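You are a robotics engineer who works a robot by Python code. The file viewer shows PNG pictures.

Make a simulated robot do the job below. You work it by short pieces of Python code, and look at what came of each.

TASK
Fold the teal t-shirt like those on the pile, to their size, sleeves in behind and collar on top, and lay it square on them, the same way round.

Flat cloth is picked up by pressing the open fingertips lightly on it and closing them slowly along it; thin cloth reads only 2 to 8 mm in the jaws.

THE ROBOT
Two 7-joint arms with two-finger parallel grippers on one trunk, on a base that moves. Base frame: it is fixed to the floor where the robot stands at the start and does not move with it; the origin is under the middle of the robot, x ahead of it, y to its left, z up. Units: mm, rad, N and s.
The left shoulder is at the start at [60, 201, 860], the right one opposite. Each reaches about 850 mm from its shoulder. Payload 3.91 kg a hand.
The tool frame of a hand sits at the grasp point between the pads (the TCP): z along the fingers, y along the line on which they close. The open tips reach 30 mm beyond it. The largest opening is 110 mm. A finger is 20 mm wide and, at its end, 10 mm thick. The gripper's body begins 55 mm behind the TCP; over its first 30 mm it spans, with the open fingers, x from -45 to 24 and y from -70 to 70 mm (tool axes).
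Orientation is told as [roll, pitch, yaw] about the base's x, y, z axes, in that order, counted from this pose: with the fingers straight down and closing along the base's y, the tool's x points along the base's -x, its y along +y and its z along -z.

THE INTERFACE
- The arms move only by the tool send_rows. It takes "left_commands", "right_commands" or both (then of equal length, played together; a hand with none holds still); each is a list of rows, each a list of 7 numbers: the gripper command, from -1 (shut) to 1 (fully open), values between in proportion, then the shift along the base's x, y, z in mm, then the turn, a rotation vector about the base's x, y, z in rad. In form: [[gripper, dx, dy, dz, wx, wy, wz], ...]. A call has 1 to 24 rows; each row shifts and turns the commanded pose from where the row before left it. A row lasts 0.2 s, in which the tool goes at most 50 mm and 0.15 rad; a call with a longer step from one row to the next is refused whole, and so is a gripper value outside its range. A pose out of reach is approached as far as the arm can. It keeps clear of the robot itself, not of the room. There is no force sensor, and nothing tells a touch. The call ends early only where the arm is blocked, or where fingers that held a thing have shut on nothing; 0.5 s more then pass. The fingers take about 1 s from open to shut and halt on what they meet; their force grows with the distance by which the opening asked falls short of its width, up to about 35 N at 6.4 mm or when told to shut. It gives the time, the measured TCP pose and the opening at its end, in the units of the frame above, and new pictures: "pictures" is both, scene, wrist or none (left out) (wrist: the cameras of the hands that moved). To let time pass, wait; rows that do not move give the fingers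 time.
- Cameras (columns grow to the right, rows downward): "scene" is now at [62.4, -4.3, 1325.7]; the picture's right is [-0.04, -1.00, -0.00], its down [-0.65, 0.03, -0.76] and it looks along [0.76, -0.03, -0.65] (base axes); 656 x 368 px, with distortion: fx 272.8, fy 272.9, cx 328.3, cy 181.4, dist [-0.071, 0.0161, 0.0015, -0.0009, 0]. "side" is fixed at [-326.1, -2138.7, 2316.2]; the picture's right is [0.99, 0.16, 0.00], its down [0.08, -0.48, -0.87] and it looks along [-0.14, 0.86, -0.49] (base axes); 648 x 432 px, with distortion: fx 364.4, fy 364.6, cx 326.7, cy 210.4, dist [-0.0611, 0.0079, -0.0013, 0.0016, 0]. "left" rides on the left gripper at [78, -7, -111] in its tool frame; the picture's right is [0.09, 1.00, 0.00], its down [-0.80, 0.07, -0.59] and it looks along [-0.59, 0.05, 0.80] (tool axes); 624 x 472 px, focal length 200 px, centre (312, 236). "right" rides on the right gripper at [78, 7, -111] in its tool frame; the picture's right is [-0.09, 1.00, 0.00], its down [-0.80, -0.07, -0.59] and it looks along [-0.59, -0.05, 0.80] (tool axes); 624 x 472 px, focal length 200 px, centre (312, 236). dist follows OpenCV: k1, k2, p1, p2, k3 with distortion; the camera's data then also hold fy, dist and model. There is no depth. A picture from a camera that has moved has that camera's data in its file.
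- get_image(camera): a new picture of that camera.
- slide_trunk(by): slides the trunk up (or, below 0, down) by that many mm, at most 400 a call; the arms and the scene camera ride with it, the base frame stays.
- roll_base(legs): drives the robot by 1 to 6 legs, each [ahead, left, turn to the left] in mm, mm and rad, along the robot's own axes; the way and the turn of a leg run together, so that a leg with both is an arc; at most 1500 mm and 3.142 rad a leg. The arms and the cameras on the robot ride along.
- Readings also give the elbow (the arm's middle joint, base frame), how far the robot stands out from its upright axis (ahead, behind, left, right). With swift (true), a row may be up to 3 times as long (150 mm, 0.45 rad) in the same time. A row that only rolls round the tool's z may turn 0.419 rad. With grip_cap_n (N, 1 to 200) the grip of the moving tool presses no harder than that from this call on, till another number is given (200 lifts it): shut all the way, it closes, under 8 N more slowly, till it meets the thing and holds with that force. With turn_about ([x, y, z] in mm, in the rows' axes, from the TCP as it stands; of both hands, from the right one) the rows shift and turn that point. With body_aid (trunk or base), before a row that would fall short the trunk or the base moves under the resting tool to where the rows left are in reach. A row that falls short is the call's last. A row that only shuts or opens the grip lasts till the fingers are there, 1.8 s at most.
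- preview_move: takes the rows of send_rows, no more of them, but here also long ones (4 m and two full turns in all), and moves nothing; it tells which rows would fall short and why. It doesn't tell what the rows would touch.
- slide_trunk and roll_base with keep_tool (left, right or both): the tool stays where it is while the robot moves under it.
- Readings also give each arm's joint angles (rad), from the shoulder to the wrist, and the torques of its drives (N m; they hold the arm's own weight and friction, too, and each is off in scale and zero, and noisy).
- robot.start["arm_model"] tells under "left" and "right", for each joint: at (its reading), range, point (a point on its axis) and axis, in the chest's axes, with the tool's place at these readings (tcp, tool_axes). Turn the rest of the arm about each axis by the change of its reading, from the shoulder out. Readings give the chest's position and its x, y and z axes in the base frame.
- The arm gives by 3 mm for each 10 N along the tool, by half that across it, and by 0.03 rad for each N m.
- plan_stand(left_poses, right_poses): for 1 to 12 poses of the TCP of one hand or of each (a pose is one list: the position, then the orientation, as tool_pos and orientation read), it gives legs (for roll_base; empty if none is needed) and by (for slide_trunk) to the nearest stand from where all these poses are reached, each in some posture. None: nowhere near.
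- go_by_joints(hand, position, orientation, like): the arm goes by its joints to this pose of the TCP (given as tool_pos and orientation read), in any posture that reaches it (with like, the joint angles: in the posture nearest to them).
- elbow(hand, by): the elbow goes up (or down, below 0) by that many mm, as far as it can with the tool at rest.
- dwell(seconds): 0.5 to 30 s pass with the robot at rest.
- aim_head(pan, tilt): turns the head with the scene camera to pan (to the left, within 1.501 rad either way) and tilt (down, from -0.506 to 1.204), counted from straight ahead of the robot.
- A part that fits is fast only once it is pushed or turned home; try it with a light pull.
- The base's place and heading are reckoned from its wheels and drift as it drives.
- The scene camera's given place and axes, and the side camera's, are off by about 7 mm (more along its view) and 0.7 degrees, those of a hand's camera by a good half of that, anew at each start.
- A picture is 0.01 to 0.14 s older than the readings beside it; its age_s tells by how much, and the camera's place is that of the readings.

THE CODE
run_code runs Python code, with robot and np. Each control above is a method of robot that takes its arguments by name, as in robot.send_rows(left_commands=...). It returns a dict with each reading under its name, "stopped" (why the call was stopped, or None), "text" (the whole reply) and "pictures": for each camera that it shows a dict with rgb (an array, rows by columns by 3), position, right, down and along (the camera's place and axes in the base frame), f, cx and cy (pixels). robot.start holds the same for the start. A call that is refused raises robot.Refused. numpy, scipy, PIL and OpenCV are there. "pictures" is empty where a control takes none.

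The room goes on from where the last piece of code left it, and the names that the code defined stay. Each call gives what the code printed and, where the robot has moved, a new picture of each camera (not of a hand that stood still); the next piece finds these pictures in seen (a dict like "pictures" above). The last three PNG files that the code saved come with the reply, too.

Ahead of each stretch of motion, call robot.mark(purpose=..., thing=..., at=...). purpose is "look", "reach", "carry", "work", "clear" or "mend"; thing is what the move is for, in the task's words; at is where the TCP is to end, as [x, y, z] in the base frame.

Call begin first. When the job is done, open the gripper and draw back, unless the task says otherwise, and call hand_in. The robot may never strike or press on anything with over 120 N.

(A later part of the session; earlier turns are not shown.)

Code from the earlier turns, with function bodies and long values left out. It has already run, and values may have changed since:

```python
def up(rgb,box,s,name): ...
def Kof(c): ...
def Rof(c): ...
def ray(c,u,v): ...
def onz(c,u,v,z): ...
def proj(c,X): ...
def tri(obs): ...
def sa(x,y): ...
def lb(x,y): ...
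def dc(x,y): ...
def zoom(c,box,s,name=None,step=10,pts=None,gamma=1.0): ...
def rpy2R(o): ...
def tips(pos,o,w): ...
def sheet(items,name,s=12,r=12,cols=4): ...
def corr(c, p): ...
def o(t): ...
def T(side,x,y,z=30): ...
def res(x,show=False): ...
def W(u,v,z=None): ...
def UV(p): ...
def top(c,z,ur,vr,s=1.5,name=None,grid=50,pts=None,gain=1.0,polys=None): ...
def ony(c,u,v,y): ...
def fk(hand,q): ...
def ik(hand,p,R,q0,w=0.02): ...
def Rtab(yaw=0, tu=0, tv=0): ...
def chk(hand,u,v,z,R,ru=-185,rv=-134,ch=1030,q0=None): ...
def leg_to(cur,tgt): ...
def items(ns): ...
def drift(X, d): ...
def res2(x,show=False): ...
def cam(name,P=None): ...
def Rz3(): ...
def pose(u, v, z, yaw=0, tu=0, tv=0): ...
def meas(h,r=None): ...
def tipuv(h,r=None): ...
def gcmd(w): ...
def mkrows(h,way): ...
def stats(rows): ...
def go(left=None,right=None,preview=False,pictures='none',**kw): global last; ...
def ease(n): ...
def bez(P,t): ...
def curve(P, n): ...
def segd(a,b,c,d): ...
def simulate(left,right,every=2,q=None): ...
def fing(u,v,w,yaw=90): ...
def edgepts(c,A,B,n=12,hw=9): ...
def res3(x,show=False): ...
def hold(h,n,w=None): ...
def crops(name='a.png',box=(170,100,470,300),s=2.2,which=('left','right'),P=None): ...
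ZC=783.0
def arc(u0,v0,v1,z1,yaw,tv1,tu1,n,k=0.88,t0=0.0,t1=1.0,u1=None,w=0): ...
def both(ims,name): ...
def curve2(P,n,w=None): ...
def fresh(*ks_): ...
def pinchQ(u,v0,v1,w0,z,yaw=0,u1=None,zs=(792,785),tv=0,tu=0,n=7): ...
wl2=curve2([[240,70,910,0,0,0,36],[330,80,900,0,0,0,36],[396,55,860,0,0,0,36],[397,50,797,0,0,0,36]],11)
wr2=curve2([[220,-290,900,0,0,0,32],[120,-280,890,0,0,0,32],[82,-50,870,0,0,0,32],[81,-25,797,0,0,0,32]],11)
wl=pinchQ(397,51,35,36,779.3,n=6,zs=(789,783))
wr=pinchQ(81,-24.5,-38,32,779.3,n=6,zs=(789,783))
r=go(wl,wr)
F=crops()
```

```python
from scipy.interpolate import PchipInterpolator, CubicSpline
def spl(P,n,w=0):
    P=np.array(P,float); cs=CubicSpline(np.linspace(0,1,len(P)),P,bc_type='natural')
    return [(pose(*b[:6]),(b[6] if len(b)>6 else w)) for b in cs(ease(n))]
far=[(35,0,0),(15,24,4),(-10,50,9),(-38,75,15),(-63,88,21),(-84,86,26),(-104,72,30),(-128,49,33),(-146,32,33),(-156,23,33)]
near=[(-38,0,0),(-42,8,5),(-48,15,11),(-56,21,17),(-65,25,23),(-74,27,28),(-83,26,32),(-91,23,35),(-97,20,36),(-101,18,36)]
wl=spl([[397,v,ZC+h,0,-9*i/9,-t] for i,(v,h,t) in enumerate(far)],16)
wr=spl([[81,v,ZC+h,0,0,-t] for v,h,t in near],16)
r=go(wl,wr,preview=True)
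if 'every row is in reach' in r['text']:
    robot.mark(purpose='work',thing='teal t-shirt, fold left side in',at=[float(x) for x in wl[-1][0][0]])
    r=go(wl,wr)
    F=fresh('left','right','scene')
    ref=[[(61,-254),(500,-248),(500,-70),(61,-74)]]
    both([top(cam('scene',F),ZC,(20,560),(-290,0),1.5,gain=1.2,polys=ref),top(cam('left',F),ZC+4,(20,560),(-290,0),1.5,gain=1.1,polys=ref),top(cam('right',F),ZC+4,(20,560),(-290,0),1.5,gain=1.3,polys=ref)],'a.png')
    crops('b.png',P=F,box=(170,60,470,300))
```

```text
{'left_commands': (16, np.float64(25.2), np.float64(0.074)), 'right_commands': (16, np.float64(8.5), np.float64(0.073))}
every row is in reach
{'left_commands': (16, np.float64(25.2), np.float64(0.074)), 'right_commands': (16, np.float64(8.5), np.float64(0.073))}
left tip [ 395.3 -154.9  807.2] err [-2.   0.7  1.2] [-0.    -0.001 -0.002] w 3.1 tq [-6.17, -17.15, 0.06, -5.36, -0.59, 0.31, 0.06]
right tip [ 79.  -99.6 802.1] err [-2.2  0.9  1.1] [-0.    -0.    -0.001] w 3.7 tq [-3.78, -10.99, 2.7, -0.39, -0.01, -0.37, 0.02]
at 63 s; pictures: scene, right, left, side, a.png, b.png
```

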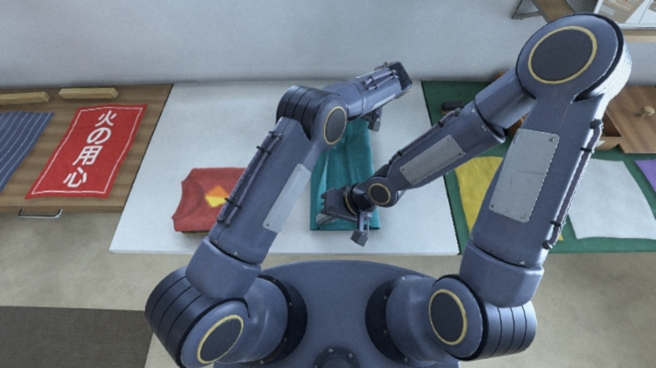

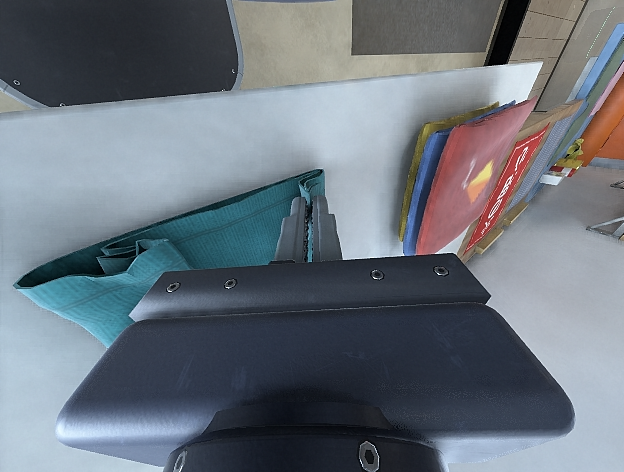

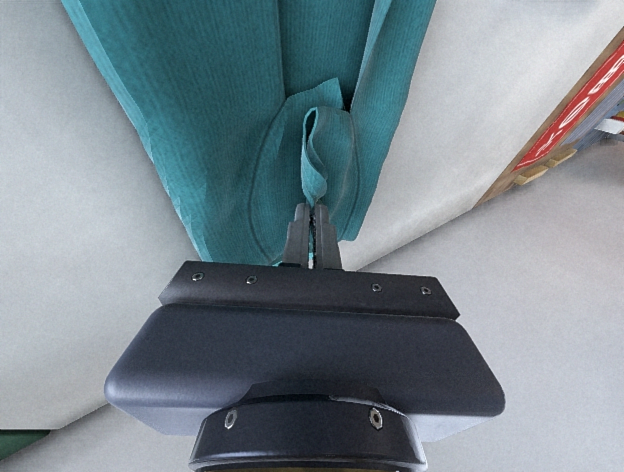

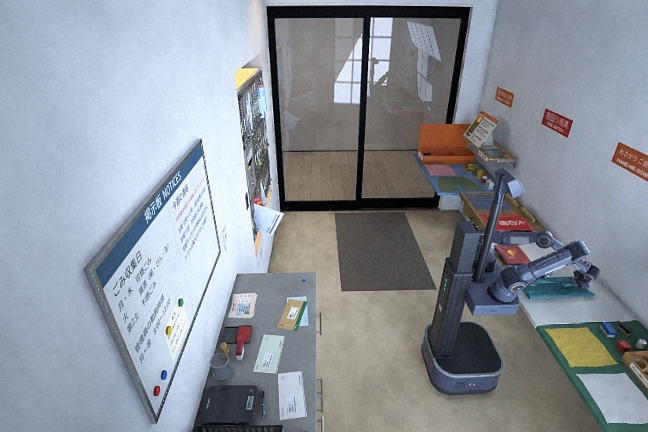

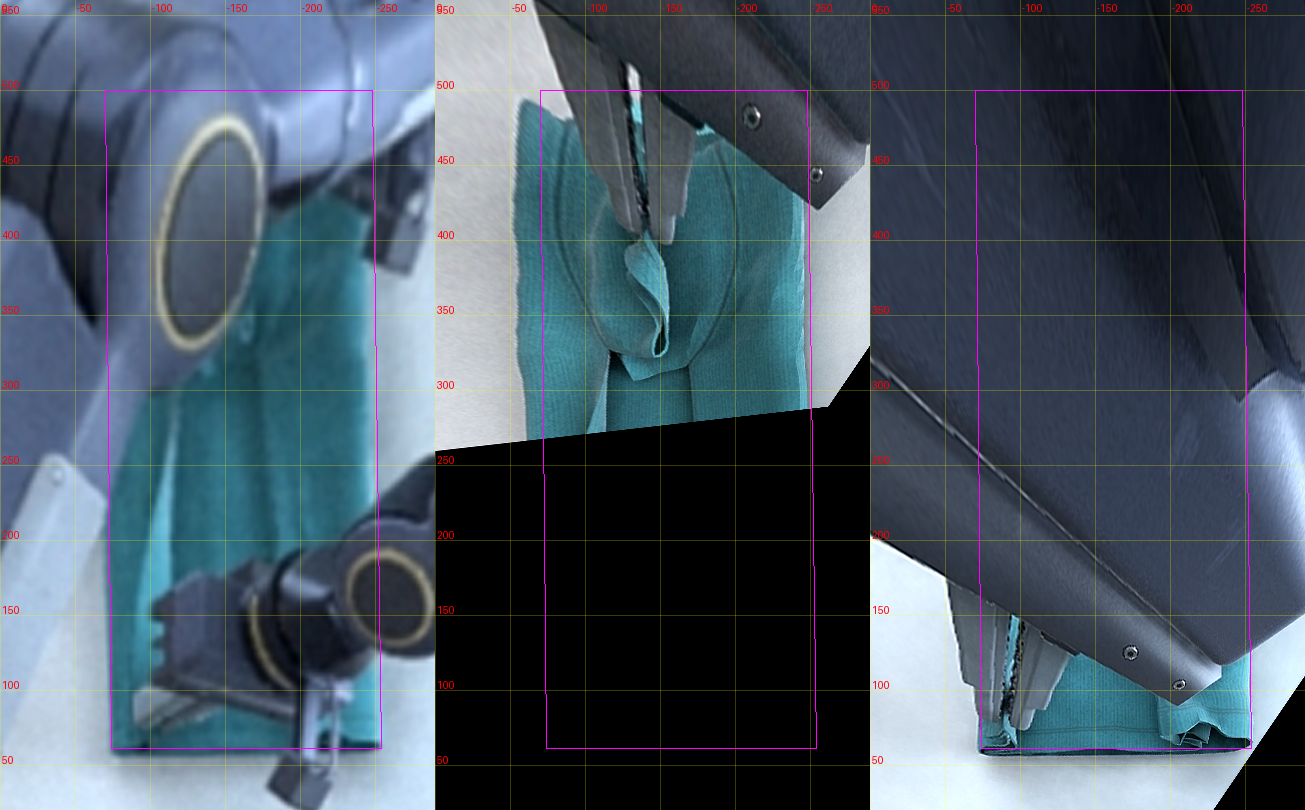

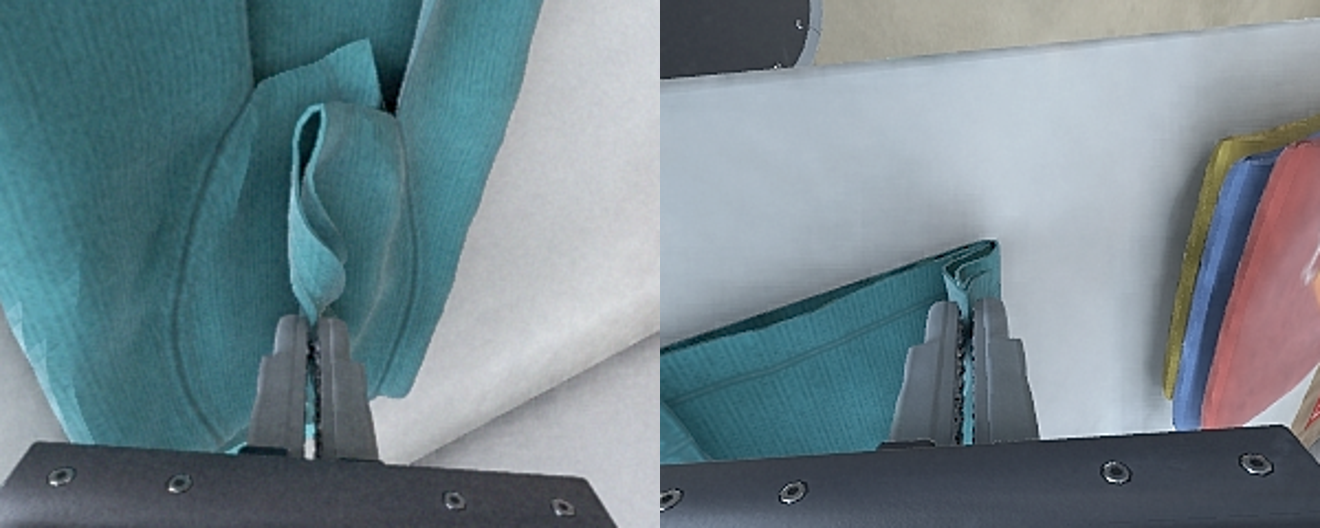

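```python
farp=[(-164,803,-33,-9,0),(-171,801,-30,-9,0),(-171,801,-26,-8,10),(-171,801,-19,-6,20),(-172,799,-12,-4,20),(-175,797,-5,-2,20),(-185,796,0,0,20),(-198,795,0,0,20),(-211,795,0,0,20),(-224,796,0,0,20),(-235,801,0,0,20),(-242,815,0,0,20),(-244,835,0,0,20)]
nearp=[(-103,798,-34,0,0),(-105,796,-30,0,0),(-105,796,-26,0,10),(-105,796,-19,0,20),(-106,793,-12,0,20),(-108,791,-5,0,20),(-116,789.5,0,0,20),(-126,789,0,0,20),(-137,789,0,0,20),(-148,789,0,0,20),(-158,793,0,0,20),(-164,810,0,0,20),(-168,835,0,0,20)]
wl=[(pose(397,v,z,0,tu,tv),w) for v,z,tv,tu,w in farp]
wr=[(pose(82,v,z,0,tu,tv),w) for v,z,tv,tu,w in nearp]
simulate(wl,wr,every=2)
r=go(wl,wr,preview=True)
```

```text
0 d 157 [np.float64(0.0), np.float64(0.0)] [-0.6  1.5 -0.1  0.6 -0.8  1.5  0.8] [-0.1  0.8  0.3  2.3 -0.5 -0.   0.8]
2 d 154 [np.float64(0.0), np.float64(0.0)] [-0.5  1.5 -0.   0.7 -0.8  1.4  0.8] [-0.3  0.8  0.2  2.3 -0.4  0.   0.9]
4 d 161 [np.float64(0.0), np.float64(0.0)] [-0.4  1.4  0.1  0.8 -0.7  1.3  0.7] [-0.6  0.8 -0.   2.2 -0.4  0.3  1. ]
6 d 148 [np.float64(0.0), np.float64(0.0)] [-0.3  1.3  0.2  0.8 -0.6  1.2  0.6] [-0.8  0.8 -0.1  2.1 -0.4  0.5  1.1]
8 d 147 [np.float64(0.0), np.float64(0.0)] [-0.4  1.4  0.2  0.7 -0.6  1.3  0.6] [-0.8  0.8 -0.1  2.2 -0.4  0.4  1.1]
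10 d 145 [np.float64(0.0), np.float64(0.0)] [-0.4  1.5  0.2  0.6 -0.5  1.3  0.7] [-0.7  0.8 -0.1  2.2 -0.5  0.4  1.1]
12 d 134 [np.float64(0.0), np.float64(0.0)] [-0.5  1.4  0.2  0.5 -0.5  1.4  0.6] [-0.7  0.6 -0.1  2.2 -0.4  0.6  1. ]
{'left_commands': (13, np.float64(20.1), np.float64(0.127)), 'right_commands': (13, np.float64(25.3), np.float64(0.122))}
every row is in reach
at 63 s; pictures: scene, side
```

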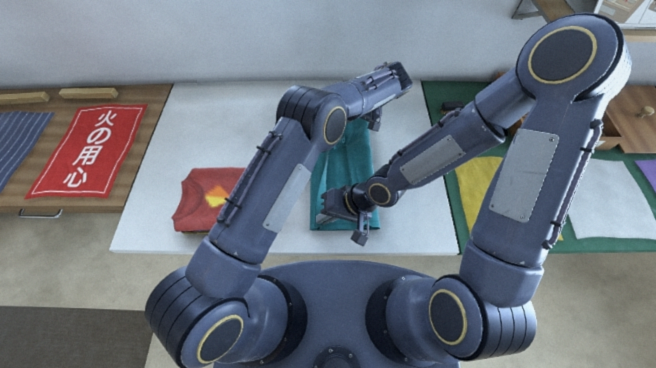

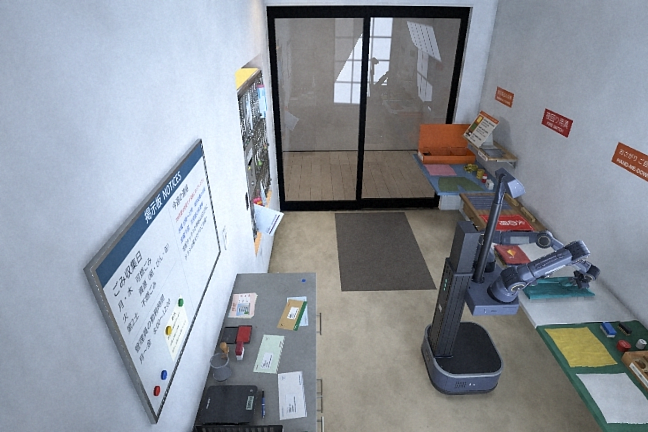

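```python
robot.mark(purpose='work',thing='teal t-shirt, lay left flap down and smooth it',at=[float(x) for x in wl[-1][0][0]])
r=go(wl[:8],wr[:8])
F=fresh('left','right','scene')
both([top(cam('scene',F),ZC,(20,560),(-290,0),1.5,gain=1.2,polys=ref),top(cam('left',F),ZC+4,(20,560),(-290,0),1.5,gain=1.1,polys=ref),top(cam('right',F),ZC+4,(20,560),(-290,0),1.5,gain=1.3,polys=ref)],'a.png')
crops('b.png',P=F,box=(170,60,470,300));
```

```text
{'left_commands': (8, np.float64(13.0), np.float64(0.127)), 'right_commands': (8, np.float64(10.0), np.float64(0.122))}
left tip [ 394.8 -196.   796.6] err [-2.5  1.6  1.6] [-0.002  0.002  0.001] w 20.1 tq [-6.46, -17.11, 1.49, -4.59, 0.11, -0.11, 0.09]
right tip [  79.2 -123.4  789.9] err [-3.2  2.   0.9] [-0.     0.002 -0.001] w 19.7 tq [-2.49, -11.21, 0.43, -2.24, -0.08, 0.06, -0.06]
at 65 s; pictures: scene, right, left, side, a.png, b.png
```

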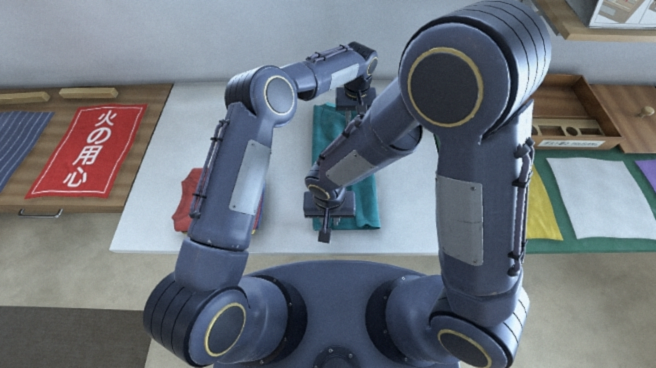

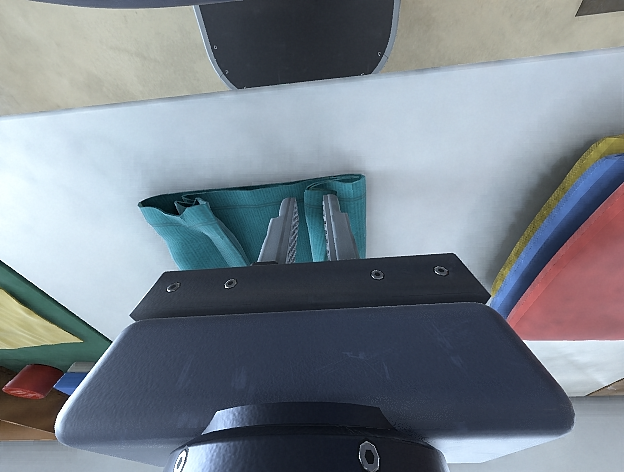

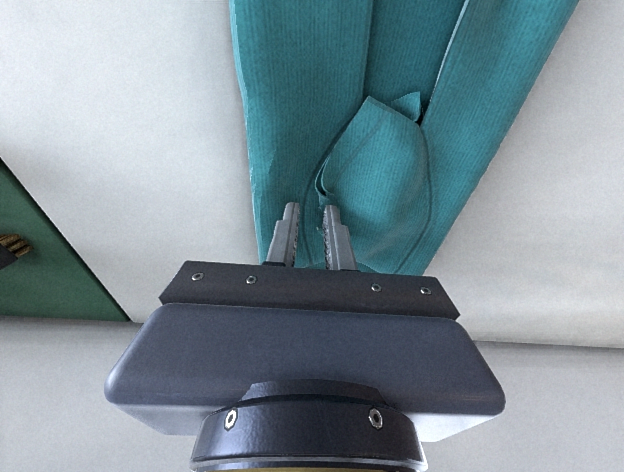

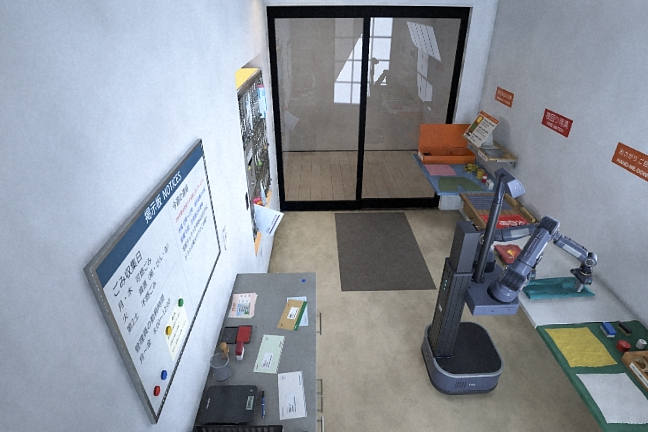

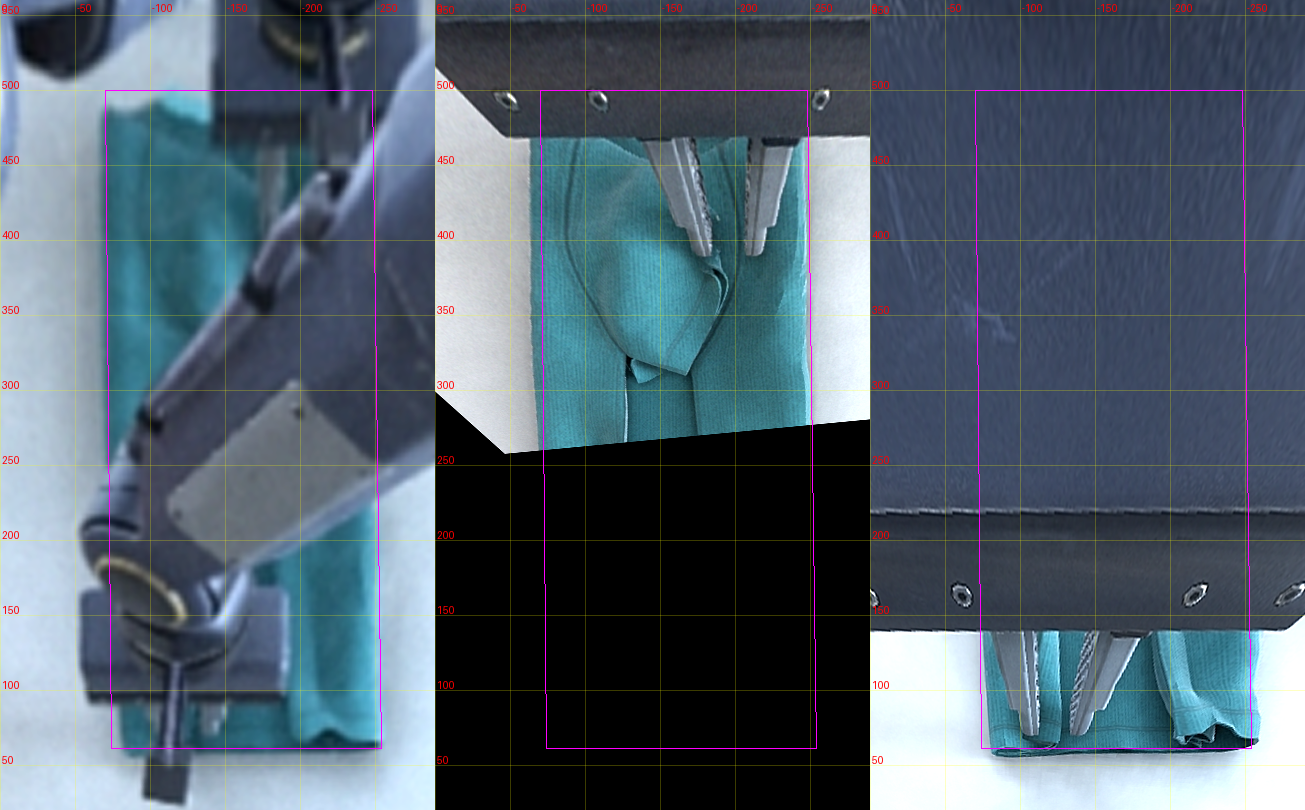

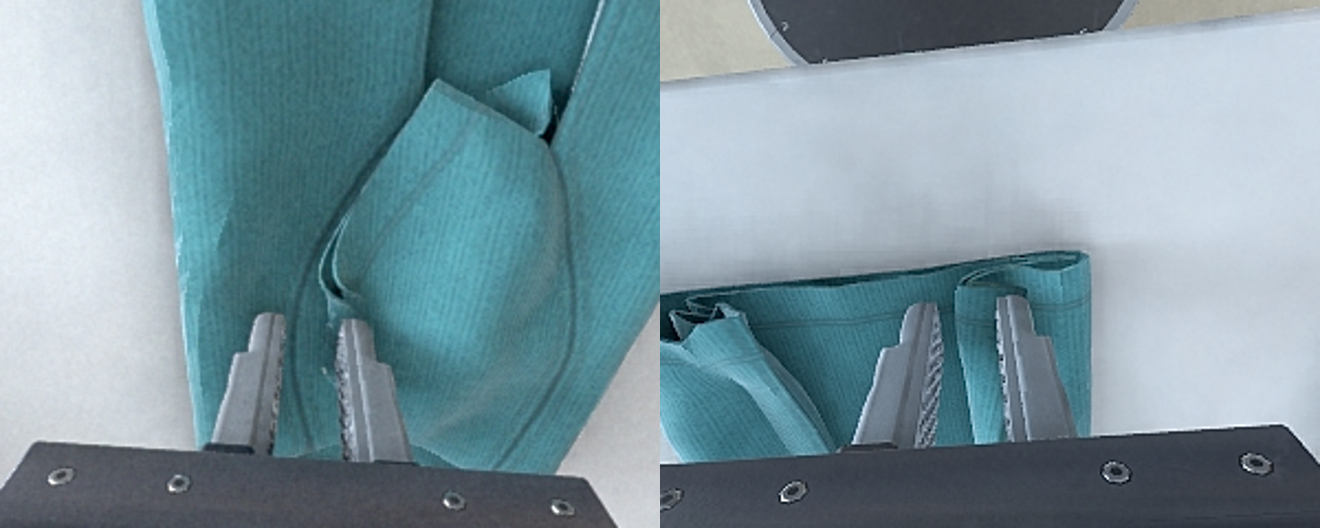

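```python
wl=[(pose(397,v,z),20) for v,z in[(-203,797),(-208,803),(-210,818)]]
wr=[(pose(82,v,z),20) for v,z in[(-120,789),(-116,790),(-115,812)]]
wl+=curve2([[397,-210,818,0,0,0,20],[400,-190,880,-15,0,0,24],[440,-50,880,-85,0,8,30],[469,-85,812,-90,0,4,30]],17)
wr+=curve2([[82,-115,812,0,0,0,20],[100,-230,900,15,0,0,24],[400,-330,900,85,0,-8,30],[469,-231,812,90,0,-4,30]],17)
simulate(wl,wr,every=2)
r=go(wl,wr,preview=True)
```

```text
0 d 140 [np.float64(0.0), np.float64(0.0)] [-0.4  1.4  0.2  0.7 -0.6  1.3  0.6] [-0.8  0.8 -0.1  2.1 -0.4  0.5  1.1]
2 d 125 [np.float64(0.0), np.float64(0.0)] [-0.4  1.4  0.2  0.7 -0.6  1.3  0.6] [-0.8  0.8 -0.1  2.1 -0.4  0.5  1.1]
4 d 147 [np.float64(0.0), np.float64(0.0)] [-0.4  1.3  0.2  0.7 -0.6  1.3  0.6] [-0.8  0.7 -0.1  2.1 -0.4  0.6  1. ]
6 d 169 [np.float64(0.0), np.float64(0.0)] [-0.3  1.3  0.3  0.7 -0.6  1.3  0.4] [-0.6  0.6 -0.1  2.1 -0.4  0.7  0.7]
8 d 192 [np.float64(0.0), np.float64(0.0)] [-0.3  1.3  0.3  0.7 -0.6  1.3  0.1] [-0.4  0.5 -0.   2.  -0.4  0.8  0.3]
10 d 215 [np.float64(0.0), np.float64(0.0)] [-0.2  1.2  0.4  0.8 -0.6  1.4 -0.2] [-0.2  0.6  0.1  1.8 -0.4  0.9 -0.2]
12 d 204 [np.float64(0.0), np.float64(0.0)] [-0.1  1.2  0.4  0.7 -0.7  1.4 -0.6] [-0.1  0.7  0.2  1.5 -0.4  1.  -0.6]
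14 d 200 [np.float64(0.0), np.float64(0.0)] [-0.1  1.3  0.5  0.7 -0.7  1.4 -0.9] [-0.   0.9  0.2  1.2 -0.5  1.1 -0.9]
16 d 187 [np.float64(0.0), np.float64(0.0)] [-0.1  1.3  0.5  0.6 -0.7  1.4 -1.1] [-0.   1.1  0.2  0.9 -0.5  1.2 -1.2]
18 d 163 [np.float64(0.0), np.float64(0.0)] [-0.1  1.4  0.5  0.5 -0.7  1.4 -1.2] [-0.1  1.3  0.2  0.6 -0.5  1.3 -1.3]
19 d 150 [np.float64(0.0), np.float64(0.0)] [-0.1  1.4  0.5  0.4 -0.7  1.4 -1.2] [-0.1  1.3  0.2  0.5 -0.5  1.3 -1.3]
{'left_commands': (20, np.float64(16.4), np.float64(0.154)), 'right_commands': (20, np.float64(39.7), np.float64(0.154))}
every row is in reach
at 65 s; pictures: scene, side
```

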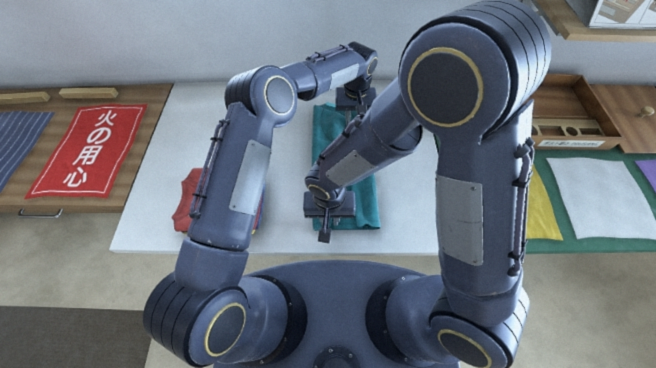

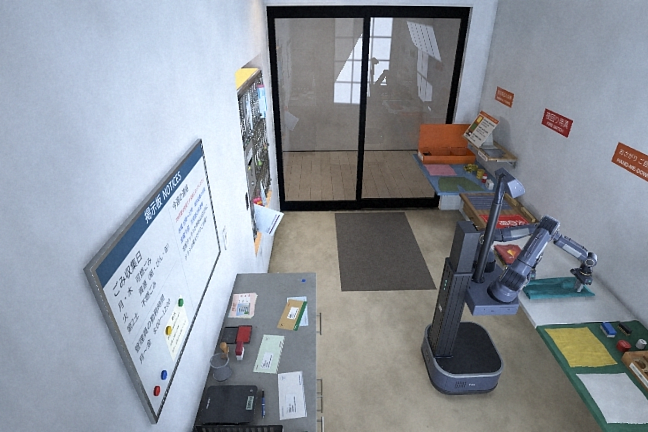

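```python
wl=[(pose(397,v,z),20) for v,z in[(-203,797),(-208,805),(-210,822)]]
wr=[(pose(82,v,z),20) for v,z in[(-120,789),(-116,790),(-115,806)]]
wl+=curve2([[397,-210,822,0,0,0,20],[400,-190,880,-15,0,0,24],[440,-50,880,-85,0,8,30],[469,-85,815,-90,0,4,30]],19)
wr+=curve2([[82,-115,806,0,0,0,20],[100,-230,900,15,0,0,24],[400,-330,900,85,0,-8,30],[469,-231,815,90,0,-4,30]],19)
robot.mark(purpose='reach',thing='teal t-shirt, shoulders',at=[float(x) for x in pose(469,-85,783,-90)[0]])
r=go(wl,wr)
F=fresh('left','right','scene')
both([top(cam('scene',F),ZC+4,(20,560),(-290,-20),1.6,gain=1.2,grid=20),top(cam('left',F),ZC+5,(330,540),(-200,-40),2.7,gain=1.1,grid=20,polys=fing(467,-84,30)),top(cam('right',F),ZC+5,(330,540),(-280,-120),2.7,gain=1.3,grid=20,polys=fing(467,-230,30))],'a.png')
```

```text
{'left_commands': (22, np.float64(17.1), np.float64(0.138)), 'right_commands': (22, np.float64(35.6), np.float64(0.138))}
left tip [467.5 -84.1 815.9] err [-1.7  0.7  0.9] [-0.002 -0.     0.001] w 29.2 tq [-7.08, -17.32, 1.86, -4.46, 0.25, -0.17, 0.1]
right tip [ 466.5 -228.9  816.3] err [-2.7  1.5  1.3] [0.002 0.006 0.002] w 28.6 tq [-7.07, -20.53, 1.63, -5.25, 0.08, 0.1, 0.0]
at 70 s; pictures: scene, right, left, side, a.png
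```

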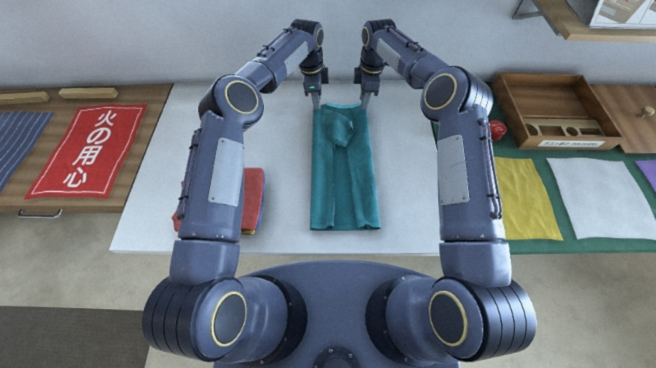

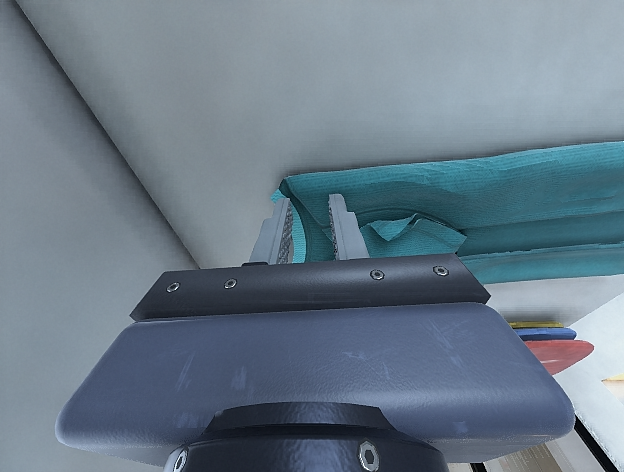

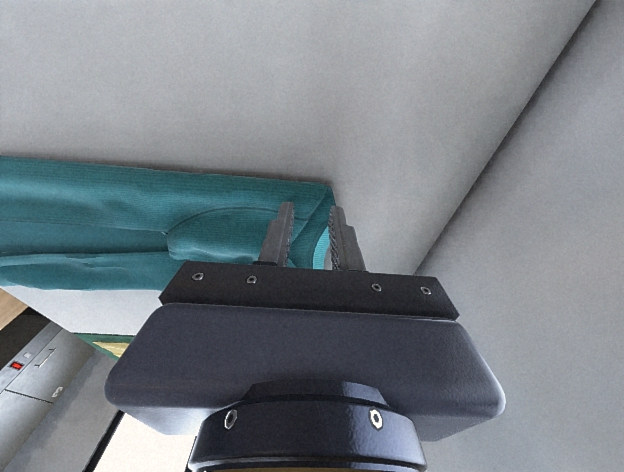

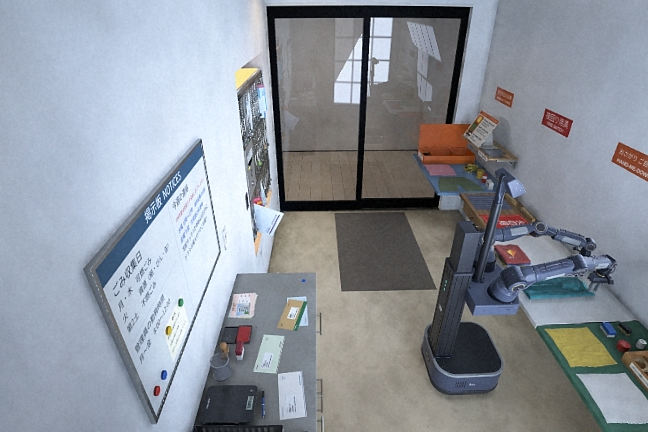

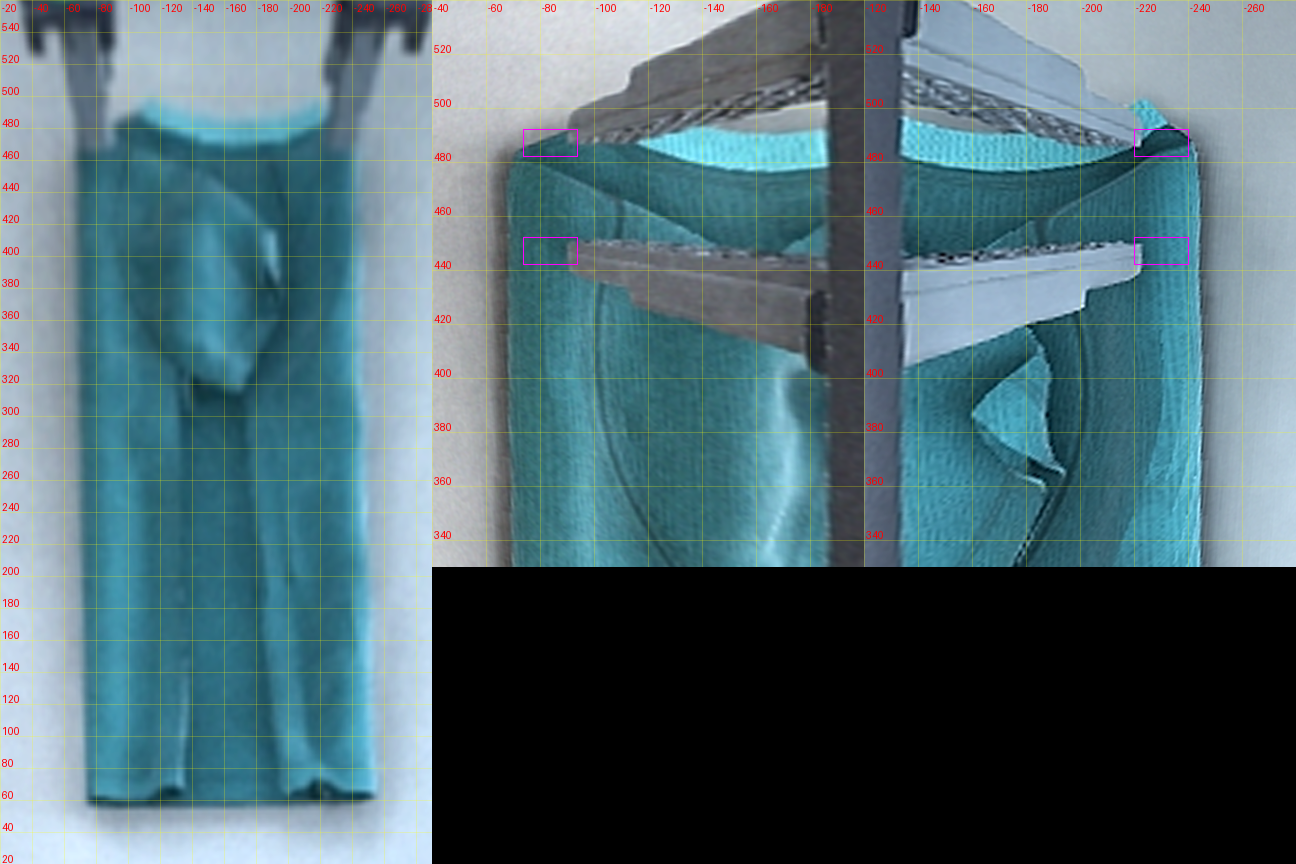

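```python
def pinchU(u0,u1,v,w0,z,yaw,tv,zs,n=6):
    return pinchQ(u0,v,v,w0,z,yaw=yaw,u1=u1,zs=zs,tv=tv,n=n)
wl=pinchU(463,449,-82,32,781.2,-90,2,(803,793,786)); wr=pinchU(466,452,-233.5,32,781.2,90,-2,(803,793,786))
robot.mark(purpose='work',thing='teal t-shirt, pinch shoulders',at=[float(x) for x in wl[-1][0][0]])
r=go(wl,wr); F=crops(box=(210,120,410,290),s=3.2)
```

```text
{'left_commands': (14, np.float64(13.5), np.float64(0.035)), 'right_commands': (14, np.float64(12.4), np.float64(0.035))}
left tip [447.6 -81.5 784.8] err [-1.6  0.3  3.6] [-0.001 -0.003 -0.002] w 3.7 tq [-5.4, -14.17, 1.29, -2.48, -0.02, 0.43, 0.11]
right tip [ 450.5 -231.3  785.1] err [-2.   1.8  3.9] [ 0.003 -0.001  0.003] w 3.4 tq [-5.02, -16.97, 1.31, -3.3, -0.04, 0.43, -0.03]
at 74 s; pictures: scene, right, left, side, a.png
```

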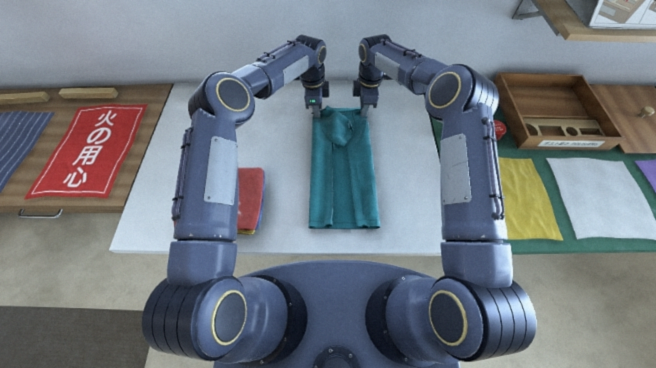

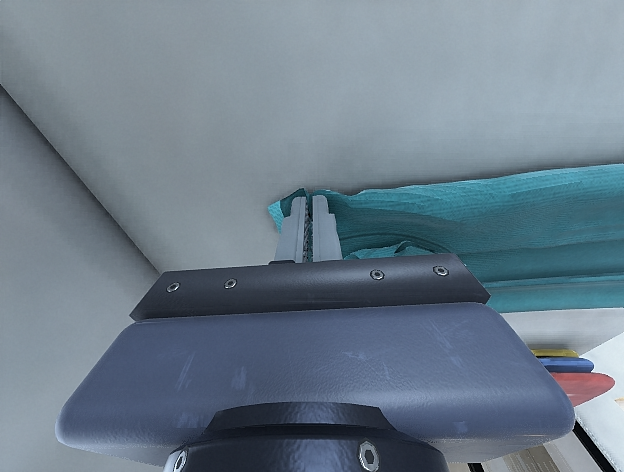

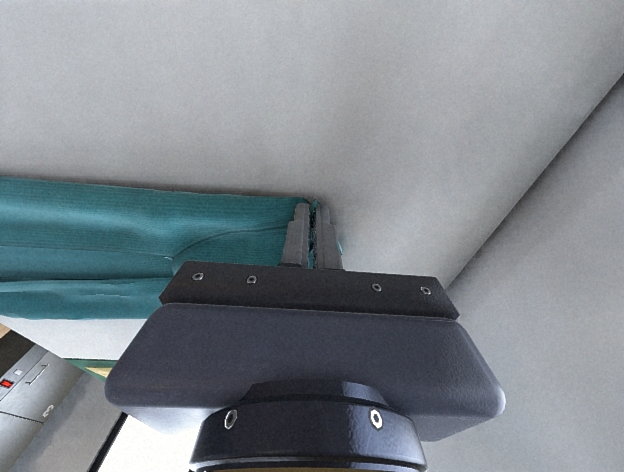

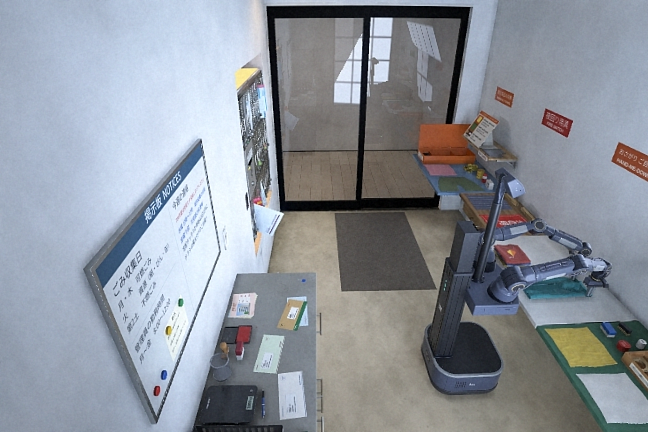

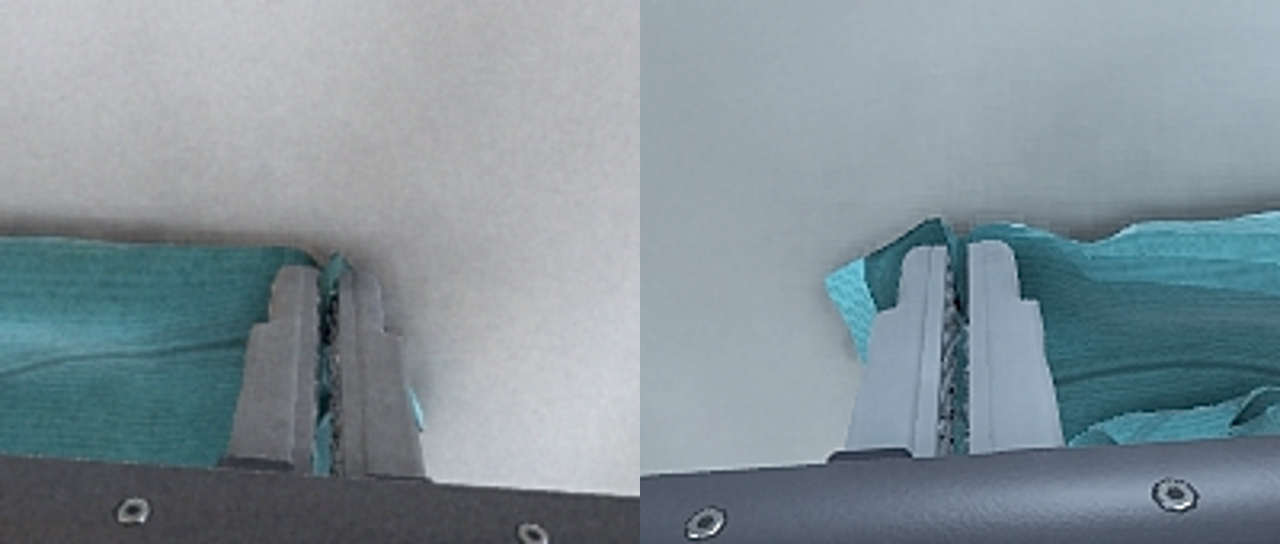

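```python
up_=[(449,785,0),(428,812,-3),(398,845,-6),(364,878,-8),(330,908,-10),(298,929,-11),(272,936,-12)]
wl=spl([[u,-82-(449-u)*0.018,z,-90,tu,2] for u,z,tu in up_],12)
wr=spl([[u+3*(u-100)/349,-233.5-(449-u)*0.018,z,90,tu,-2] for u,z,tu in up_],12)
dn_=[(272,936,-12),(246,928,-13),(216,905,-14),(184,873,-14),(152,842,-13),(128,820,-12),(112,810,-10)]
wl2=spl([[u,-82-(449-u)*0.018,z,-90,tu,2] for u,z,tu in dn_],12)
wr2=spl([[u+3*(u-100)/349,-233.5-(449-u)*0.018,z,90,tu,-2] for u,z,tu in dn_],12)
r=go(wl+wl2,wr+wr2,preview=True)
robot.mark(purpose='work',thing='teal t-shirt, fold collar end over to the hem',at=[float(x) for x in wl2[-1][0][0]])
r=go(wl,wr)
F=fresh('left','right','scene'); zoom(F['scene'],(270,90,420,250),5,'a.png',step=0,gamma=.8); crops('b.png',P=F,box=(130,80,500,330),s=1.75);
```

```text
{'left_commands': (24, np.float64(29.8), np.float64(0.03)), 'right_commands': (24, np.float64(29.9), np.float64(0.03))}
every row is in reach
{'left_commands': (12, np.float64(29.8), np.float64(0.03)), 'right_commands': (12, np.float64(29.9), np.float64(0.03))}
left tip [269.8 -84.7 937.5] err [-2.2  0.1  1.5] [-0.002  0.    -0.001] w 3.7 tq [-4.3, -9.98, 2.51, -5.28, -0.02, -0.06, -0.01]
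right tip [ 270.2 -234.6  937.1] err [-3.5  1.3  1.1] [0.002 0.002 0.002] w 3.1 tq [-3.53, -11.46, 2.42, -5.14, -0.13, -0.12, -0.05]
at 77 s; pictures: scene, right, left, side, a.png, b.png
```

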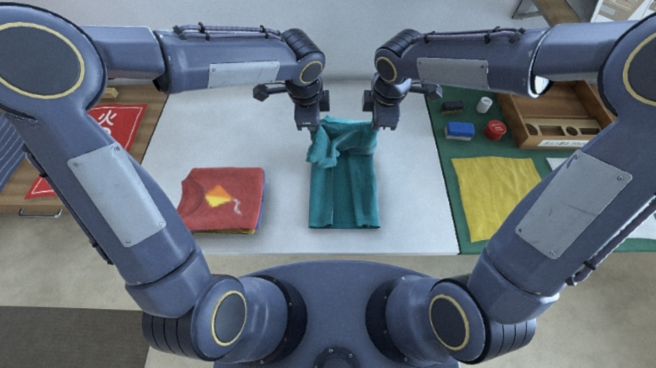

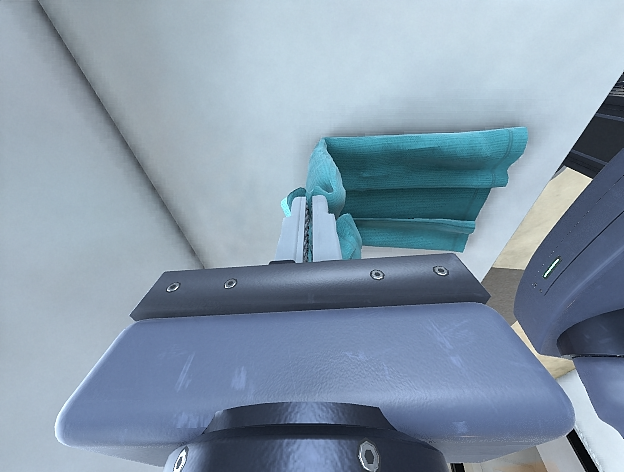

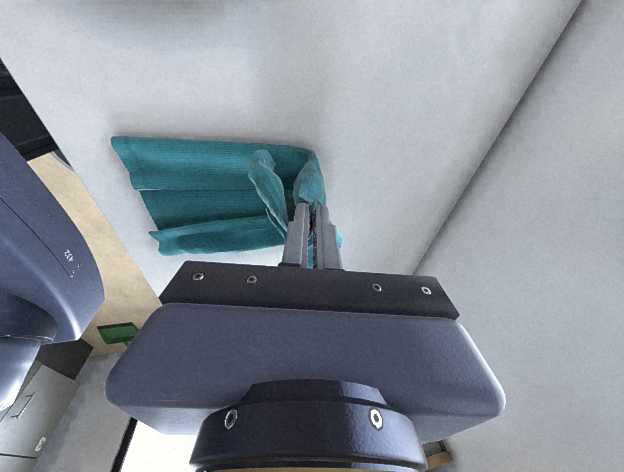

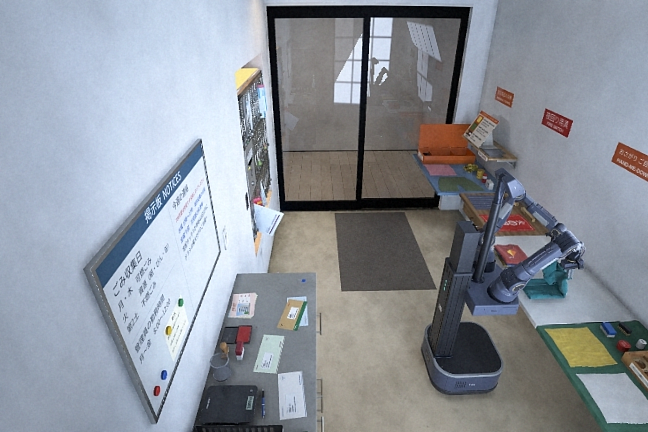

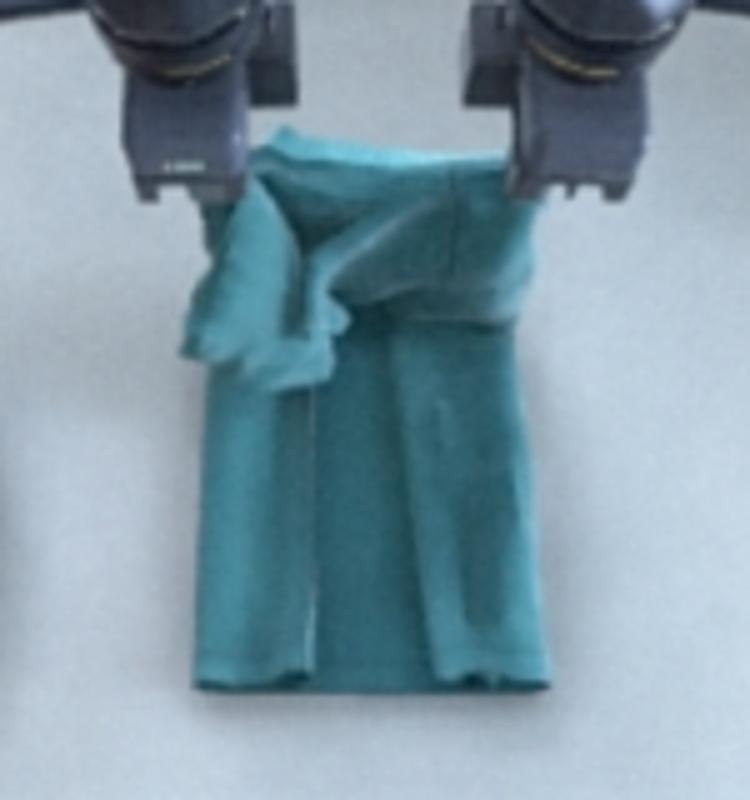

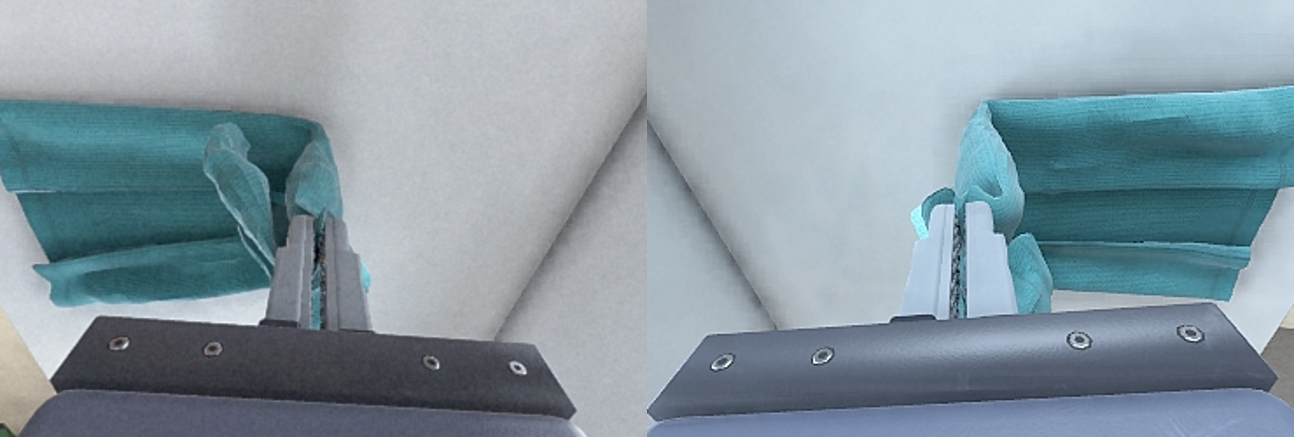

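```python
both([zoom(F['left'],(230,125,350,265),5.5,step=10,gamma=.7),zoom(F['scene'],(295,105,385,185),7.5,step=10,gamma=.75)],'a.png')
zoom(F['side'],(515,255,595,310),12,'b.png',gamma=.7)
zoom(F['right'],(270,120,400,270),5.5,'c.png',step=10,gamma=.7)
cs_,cl_,cr_=cam('scene',F),cam('left',F),cam('right',F)
def t2(a,b,ca=None,cb=None):
    X,e=tri([(ca or cs_,*a),(cb or cl_,*b)]); return np.r_[UV(X),X[2]].round(1),e
print(t2((306.5,160.5),(259,150)))
print(UV(cl_['position']),cl_['position'][2])
```

```text
Traceback (most recent call last):
  File "code37", line 2, in <module>
    zoom(F['side'],(515,255,595,310),12,'b.png',gamma=.7)
         ~^^^^^^^^
KeyError: 'side'
at 77 s; pictures: a.png
```

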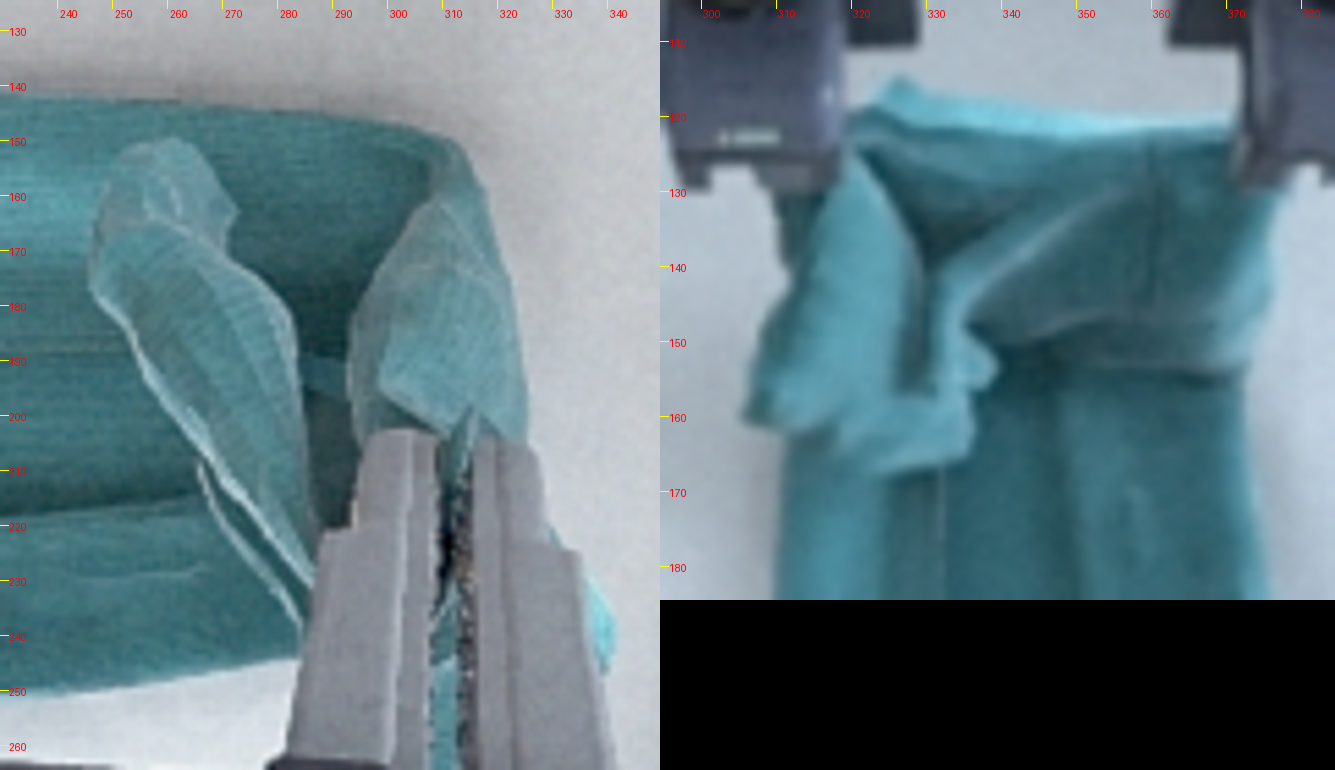

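```python
F=fresh('left','right','scene','side')
zoom(F['side'],(515,255,595,310),12,'b.png',gamma=.7)
zoom(F['right'],(270,120,400,270),5.5,'c.png',step=10,gamma=.7)
cs_,cl_,cr_=cam('scene',F),cam('left',F),cam('right',F)
def t2(a,b,ca=None,cb=None):
    X,e=tri([(ca or cs_,*a),(cb or cl_,*b)]); return np.r_[UV(X),X[2]].round(1),e
for a,b in [((306.5,160.5),(259,150)),((306.5,160.5),(272,163)),((311,162),(250,155)),((322,167),(246,177)),((335,165),(270,215)),((335,165),(284,237)),((307,150),(272,163)),((310,142),(283,182))]: print(a,b,t2(a,b))
print(UV(cl_['position']),cl_['position'][2])
zoom(F['scene'],(295,105,385,185),10,'a.png',step=10,gamma=.75)
```

```text
(306.5, 160.5) (259, 150) (array([229.1, -62.5, 840.6]), [array([-0.1,  0.1]), array([0.2, 0.3])])
(306.5, 160.5) (272, 163) (array([237.4, -68.9, 838.7]), [array([ 2.5, -2.1]), array([-4.9, -6.9])])
(311, 162) (250, 155) (array([221.1, -71.5, 841.6]), [array([-1.4,  0.9]), array([2.3, 3.7])])
(322, 167) (246, 177) (array([ 213.1, -101.2,  829.8]), [array([-1.1,  0.8]), array([1.8, 2.6])])
(335, 165) (270, 215) (array([ 231.6, -145.2,  829.5]), [array([ 2.3, -2.9]), array([-5.2, -5.3])])
(335, 165) (284, 237) (array([ 234.5, -151.7,  855.2]), [array([ 5. , -9.2]), array([-16.2, -12.9])])
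(307, 150) (272, 163) (array([241.6, -65.6, 871.1]), [array([-0.1,  0.1]), array([0.3, 0.4])])
(310, 142) (283, 182) (array([250.3, -75. , 894.1]), [array([-0.,  0.]), array([0.1, 0.1])])
[233.18524085   6.89366026] 1075.8812486759377
at 77 s; pictures: b.png, c.png, a.png
```

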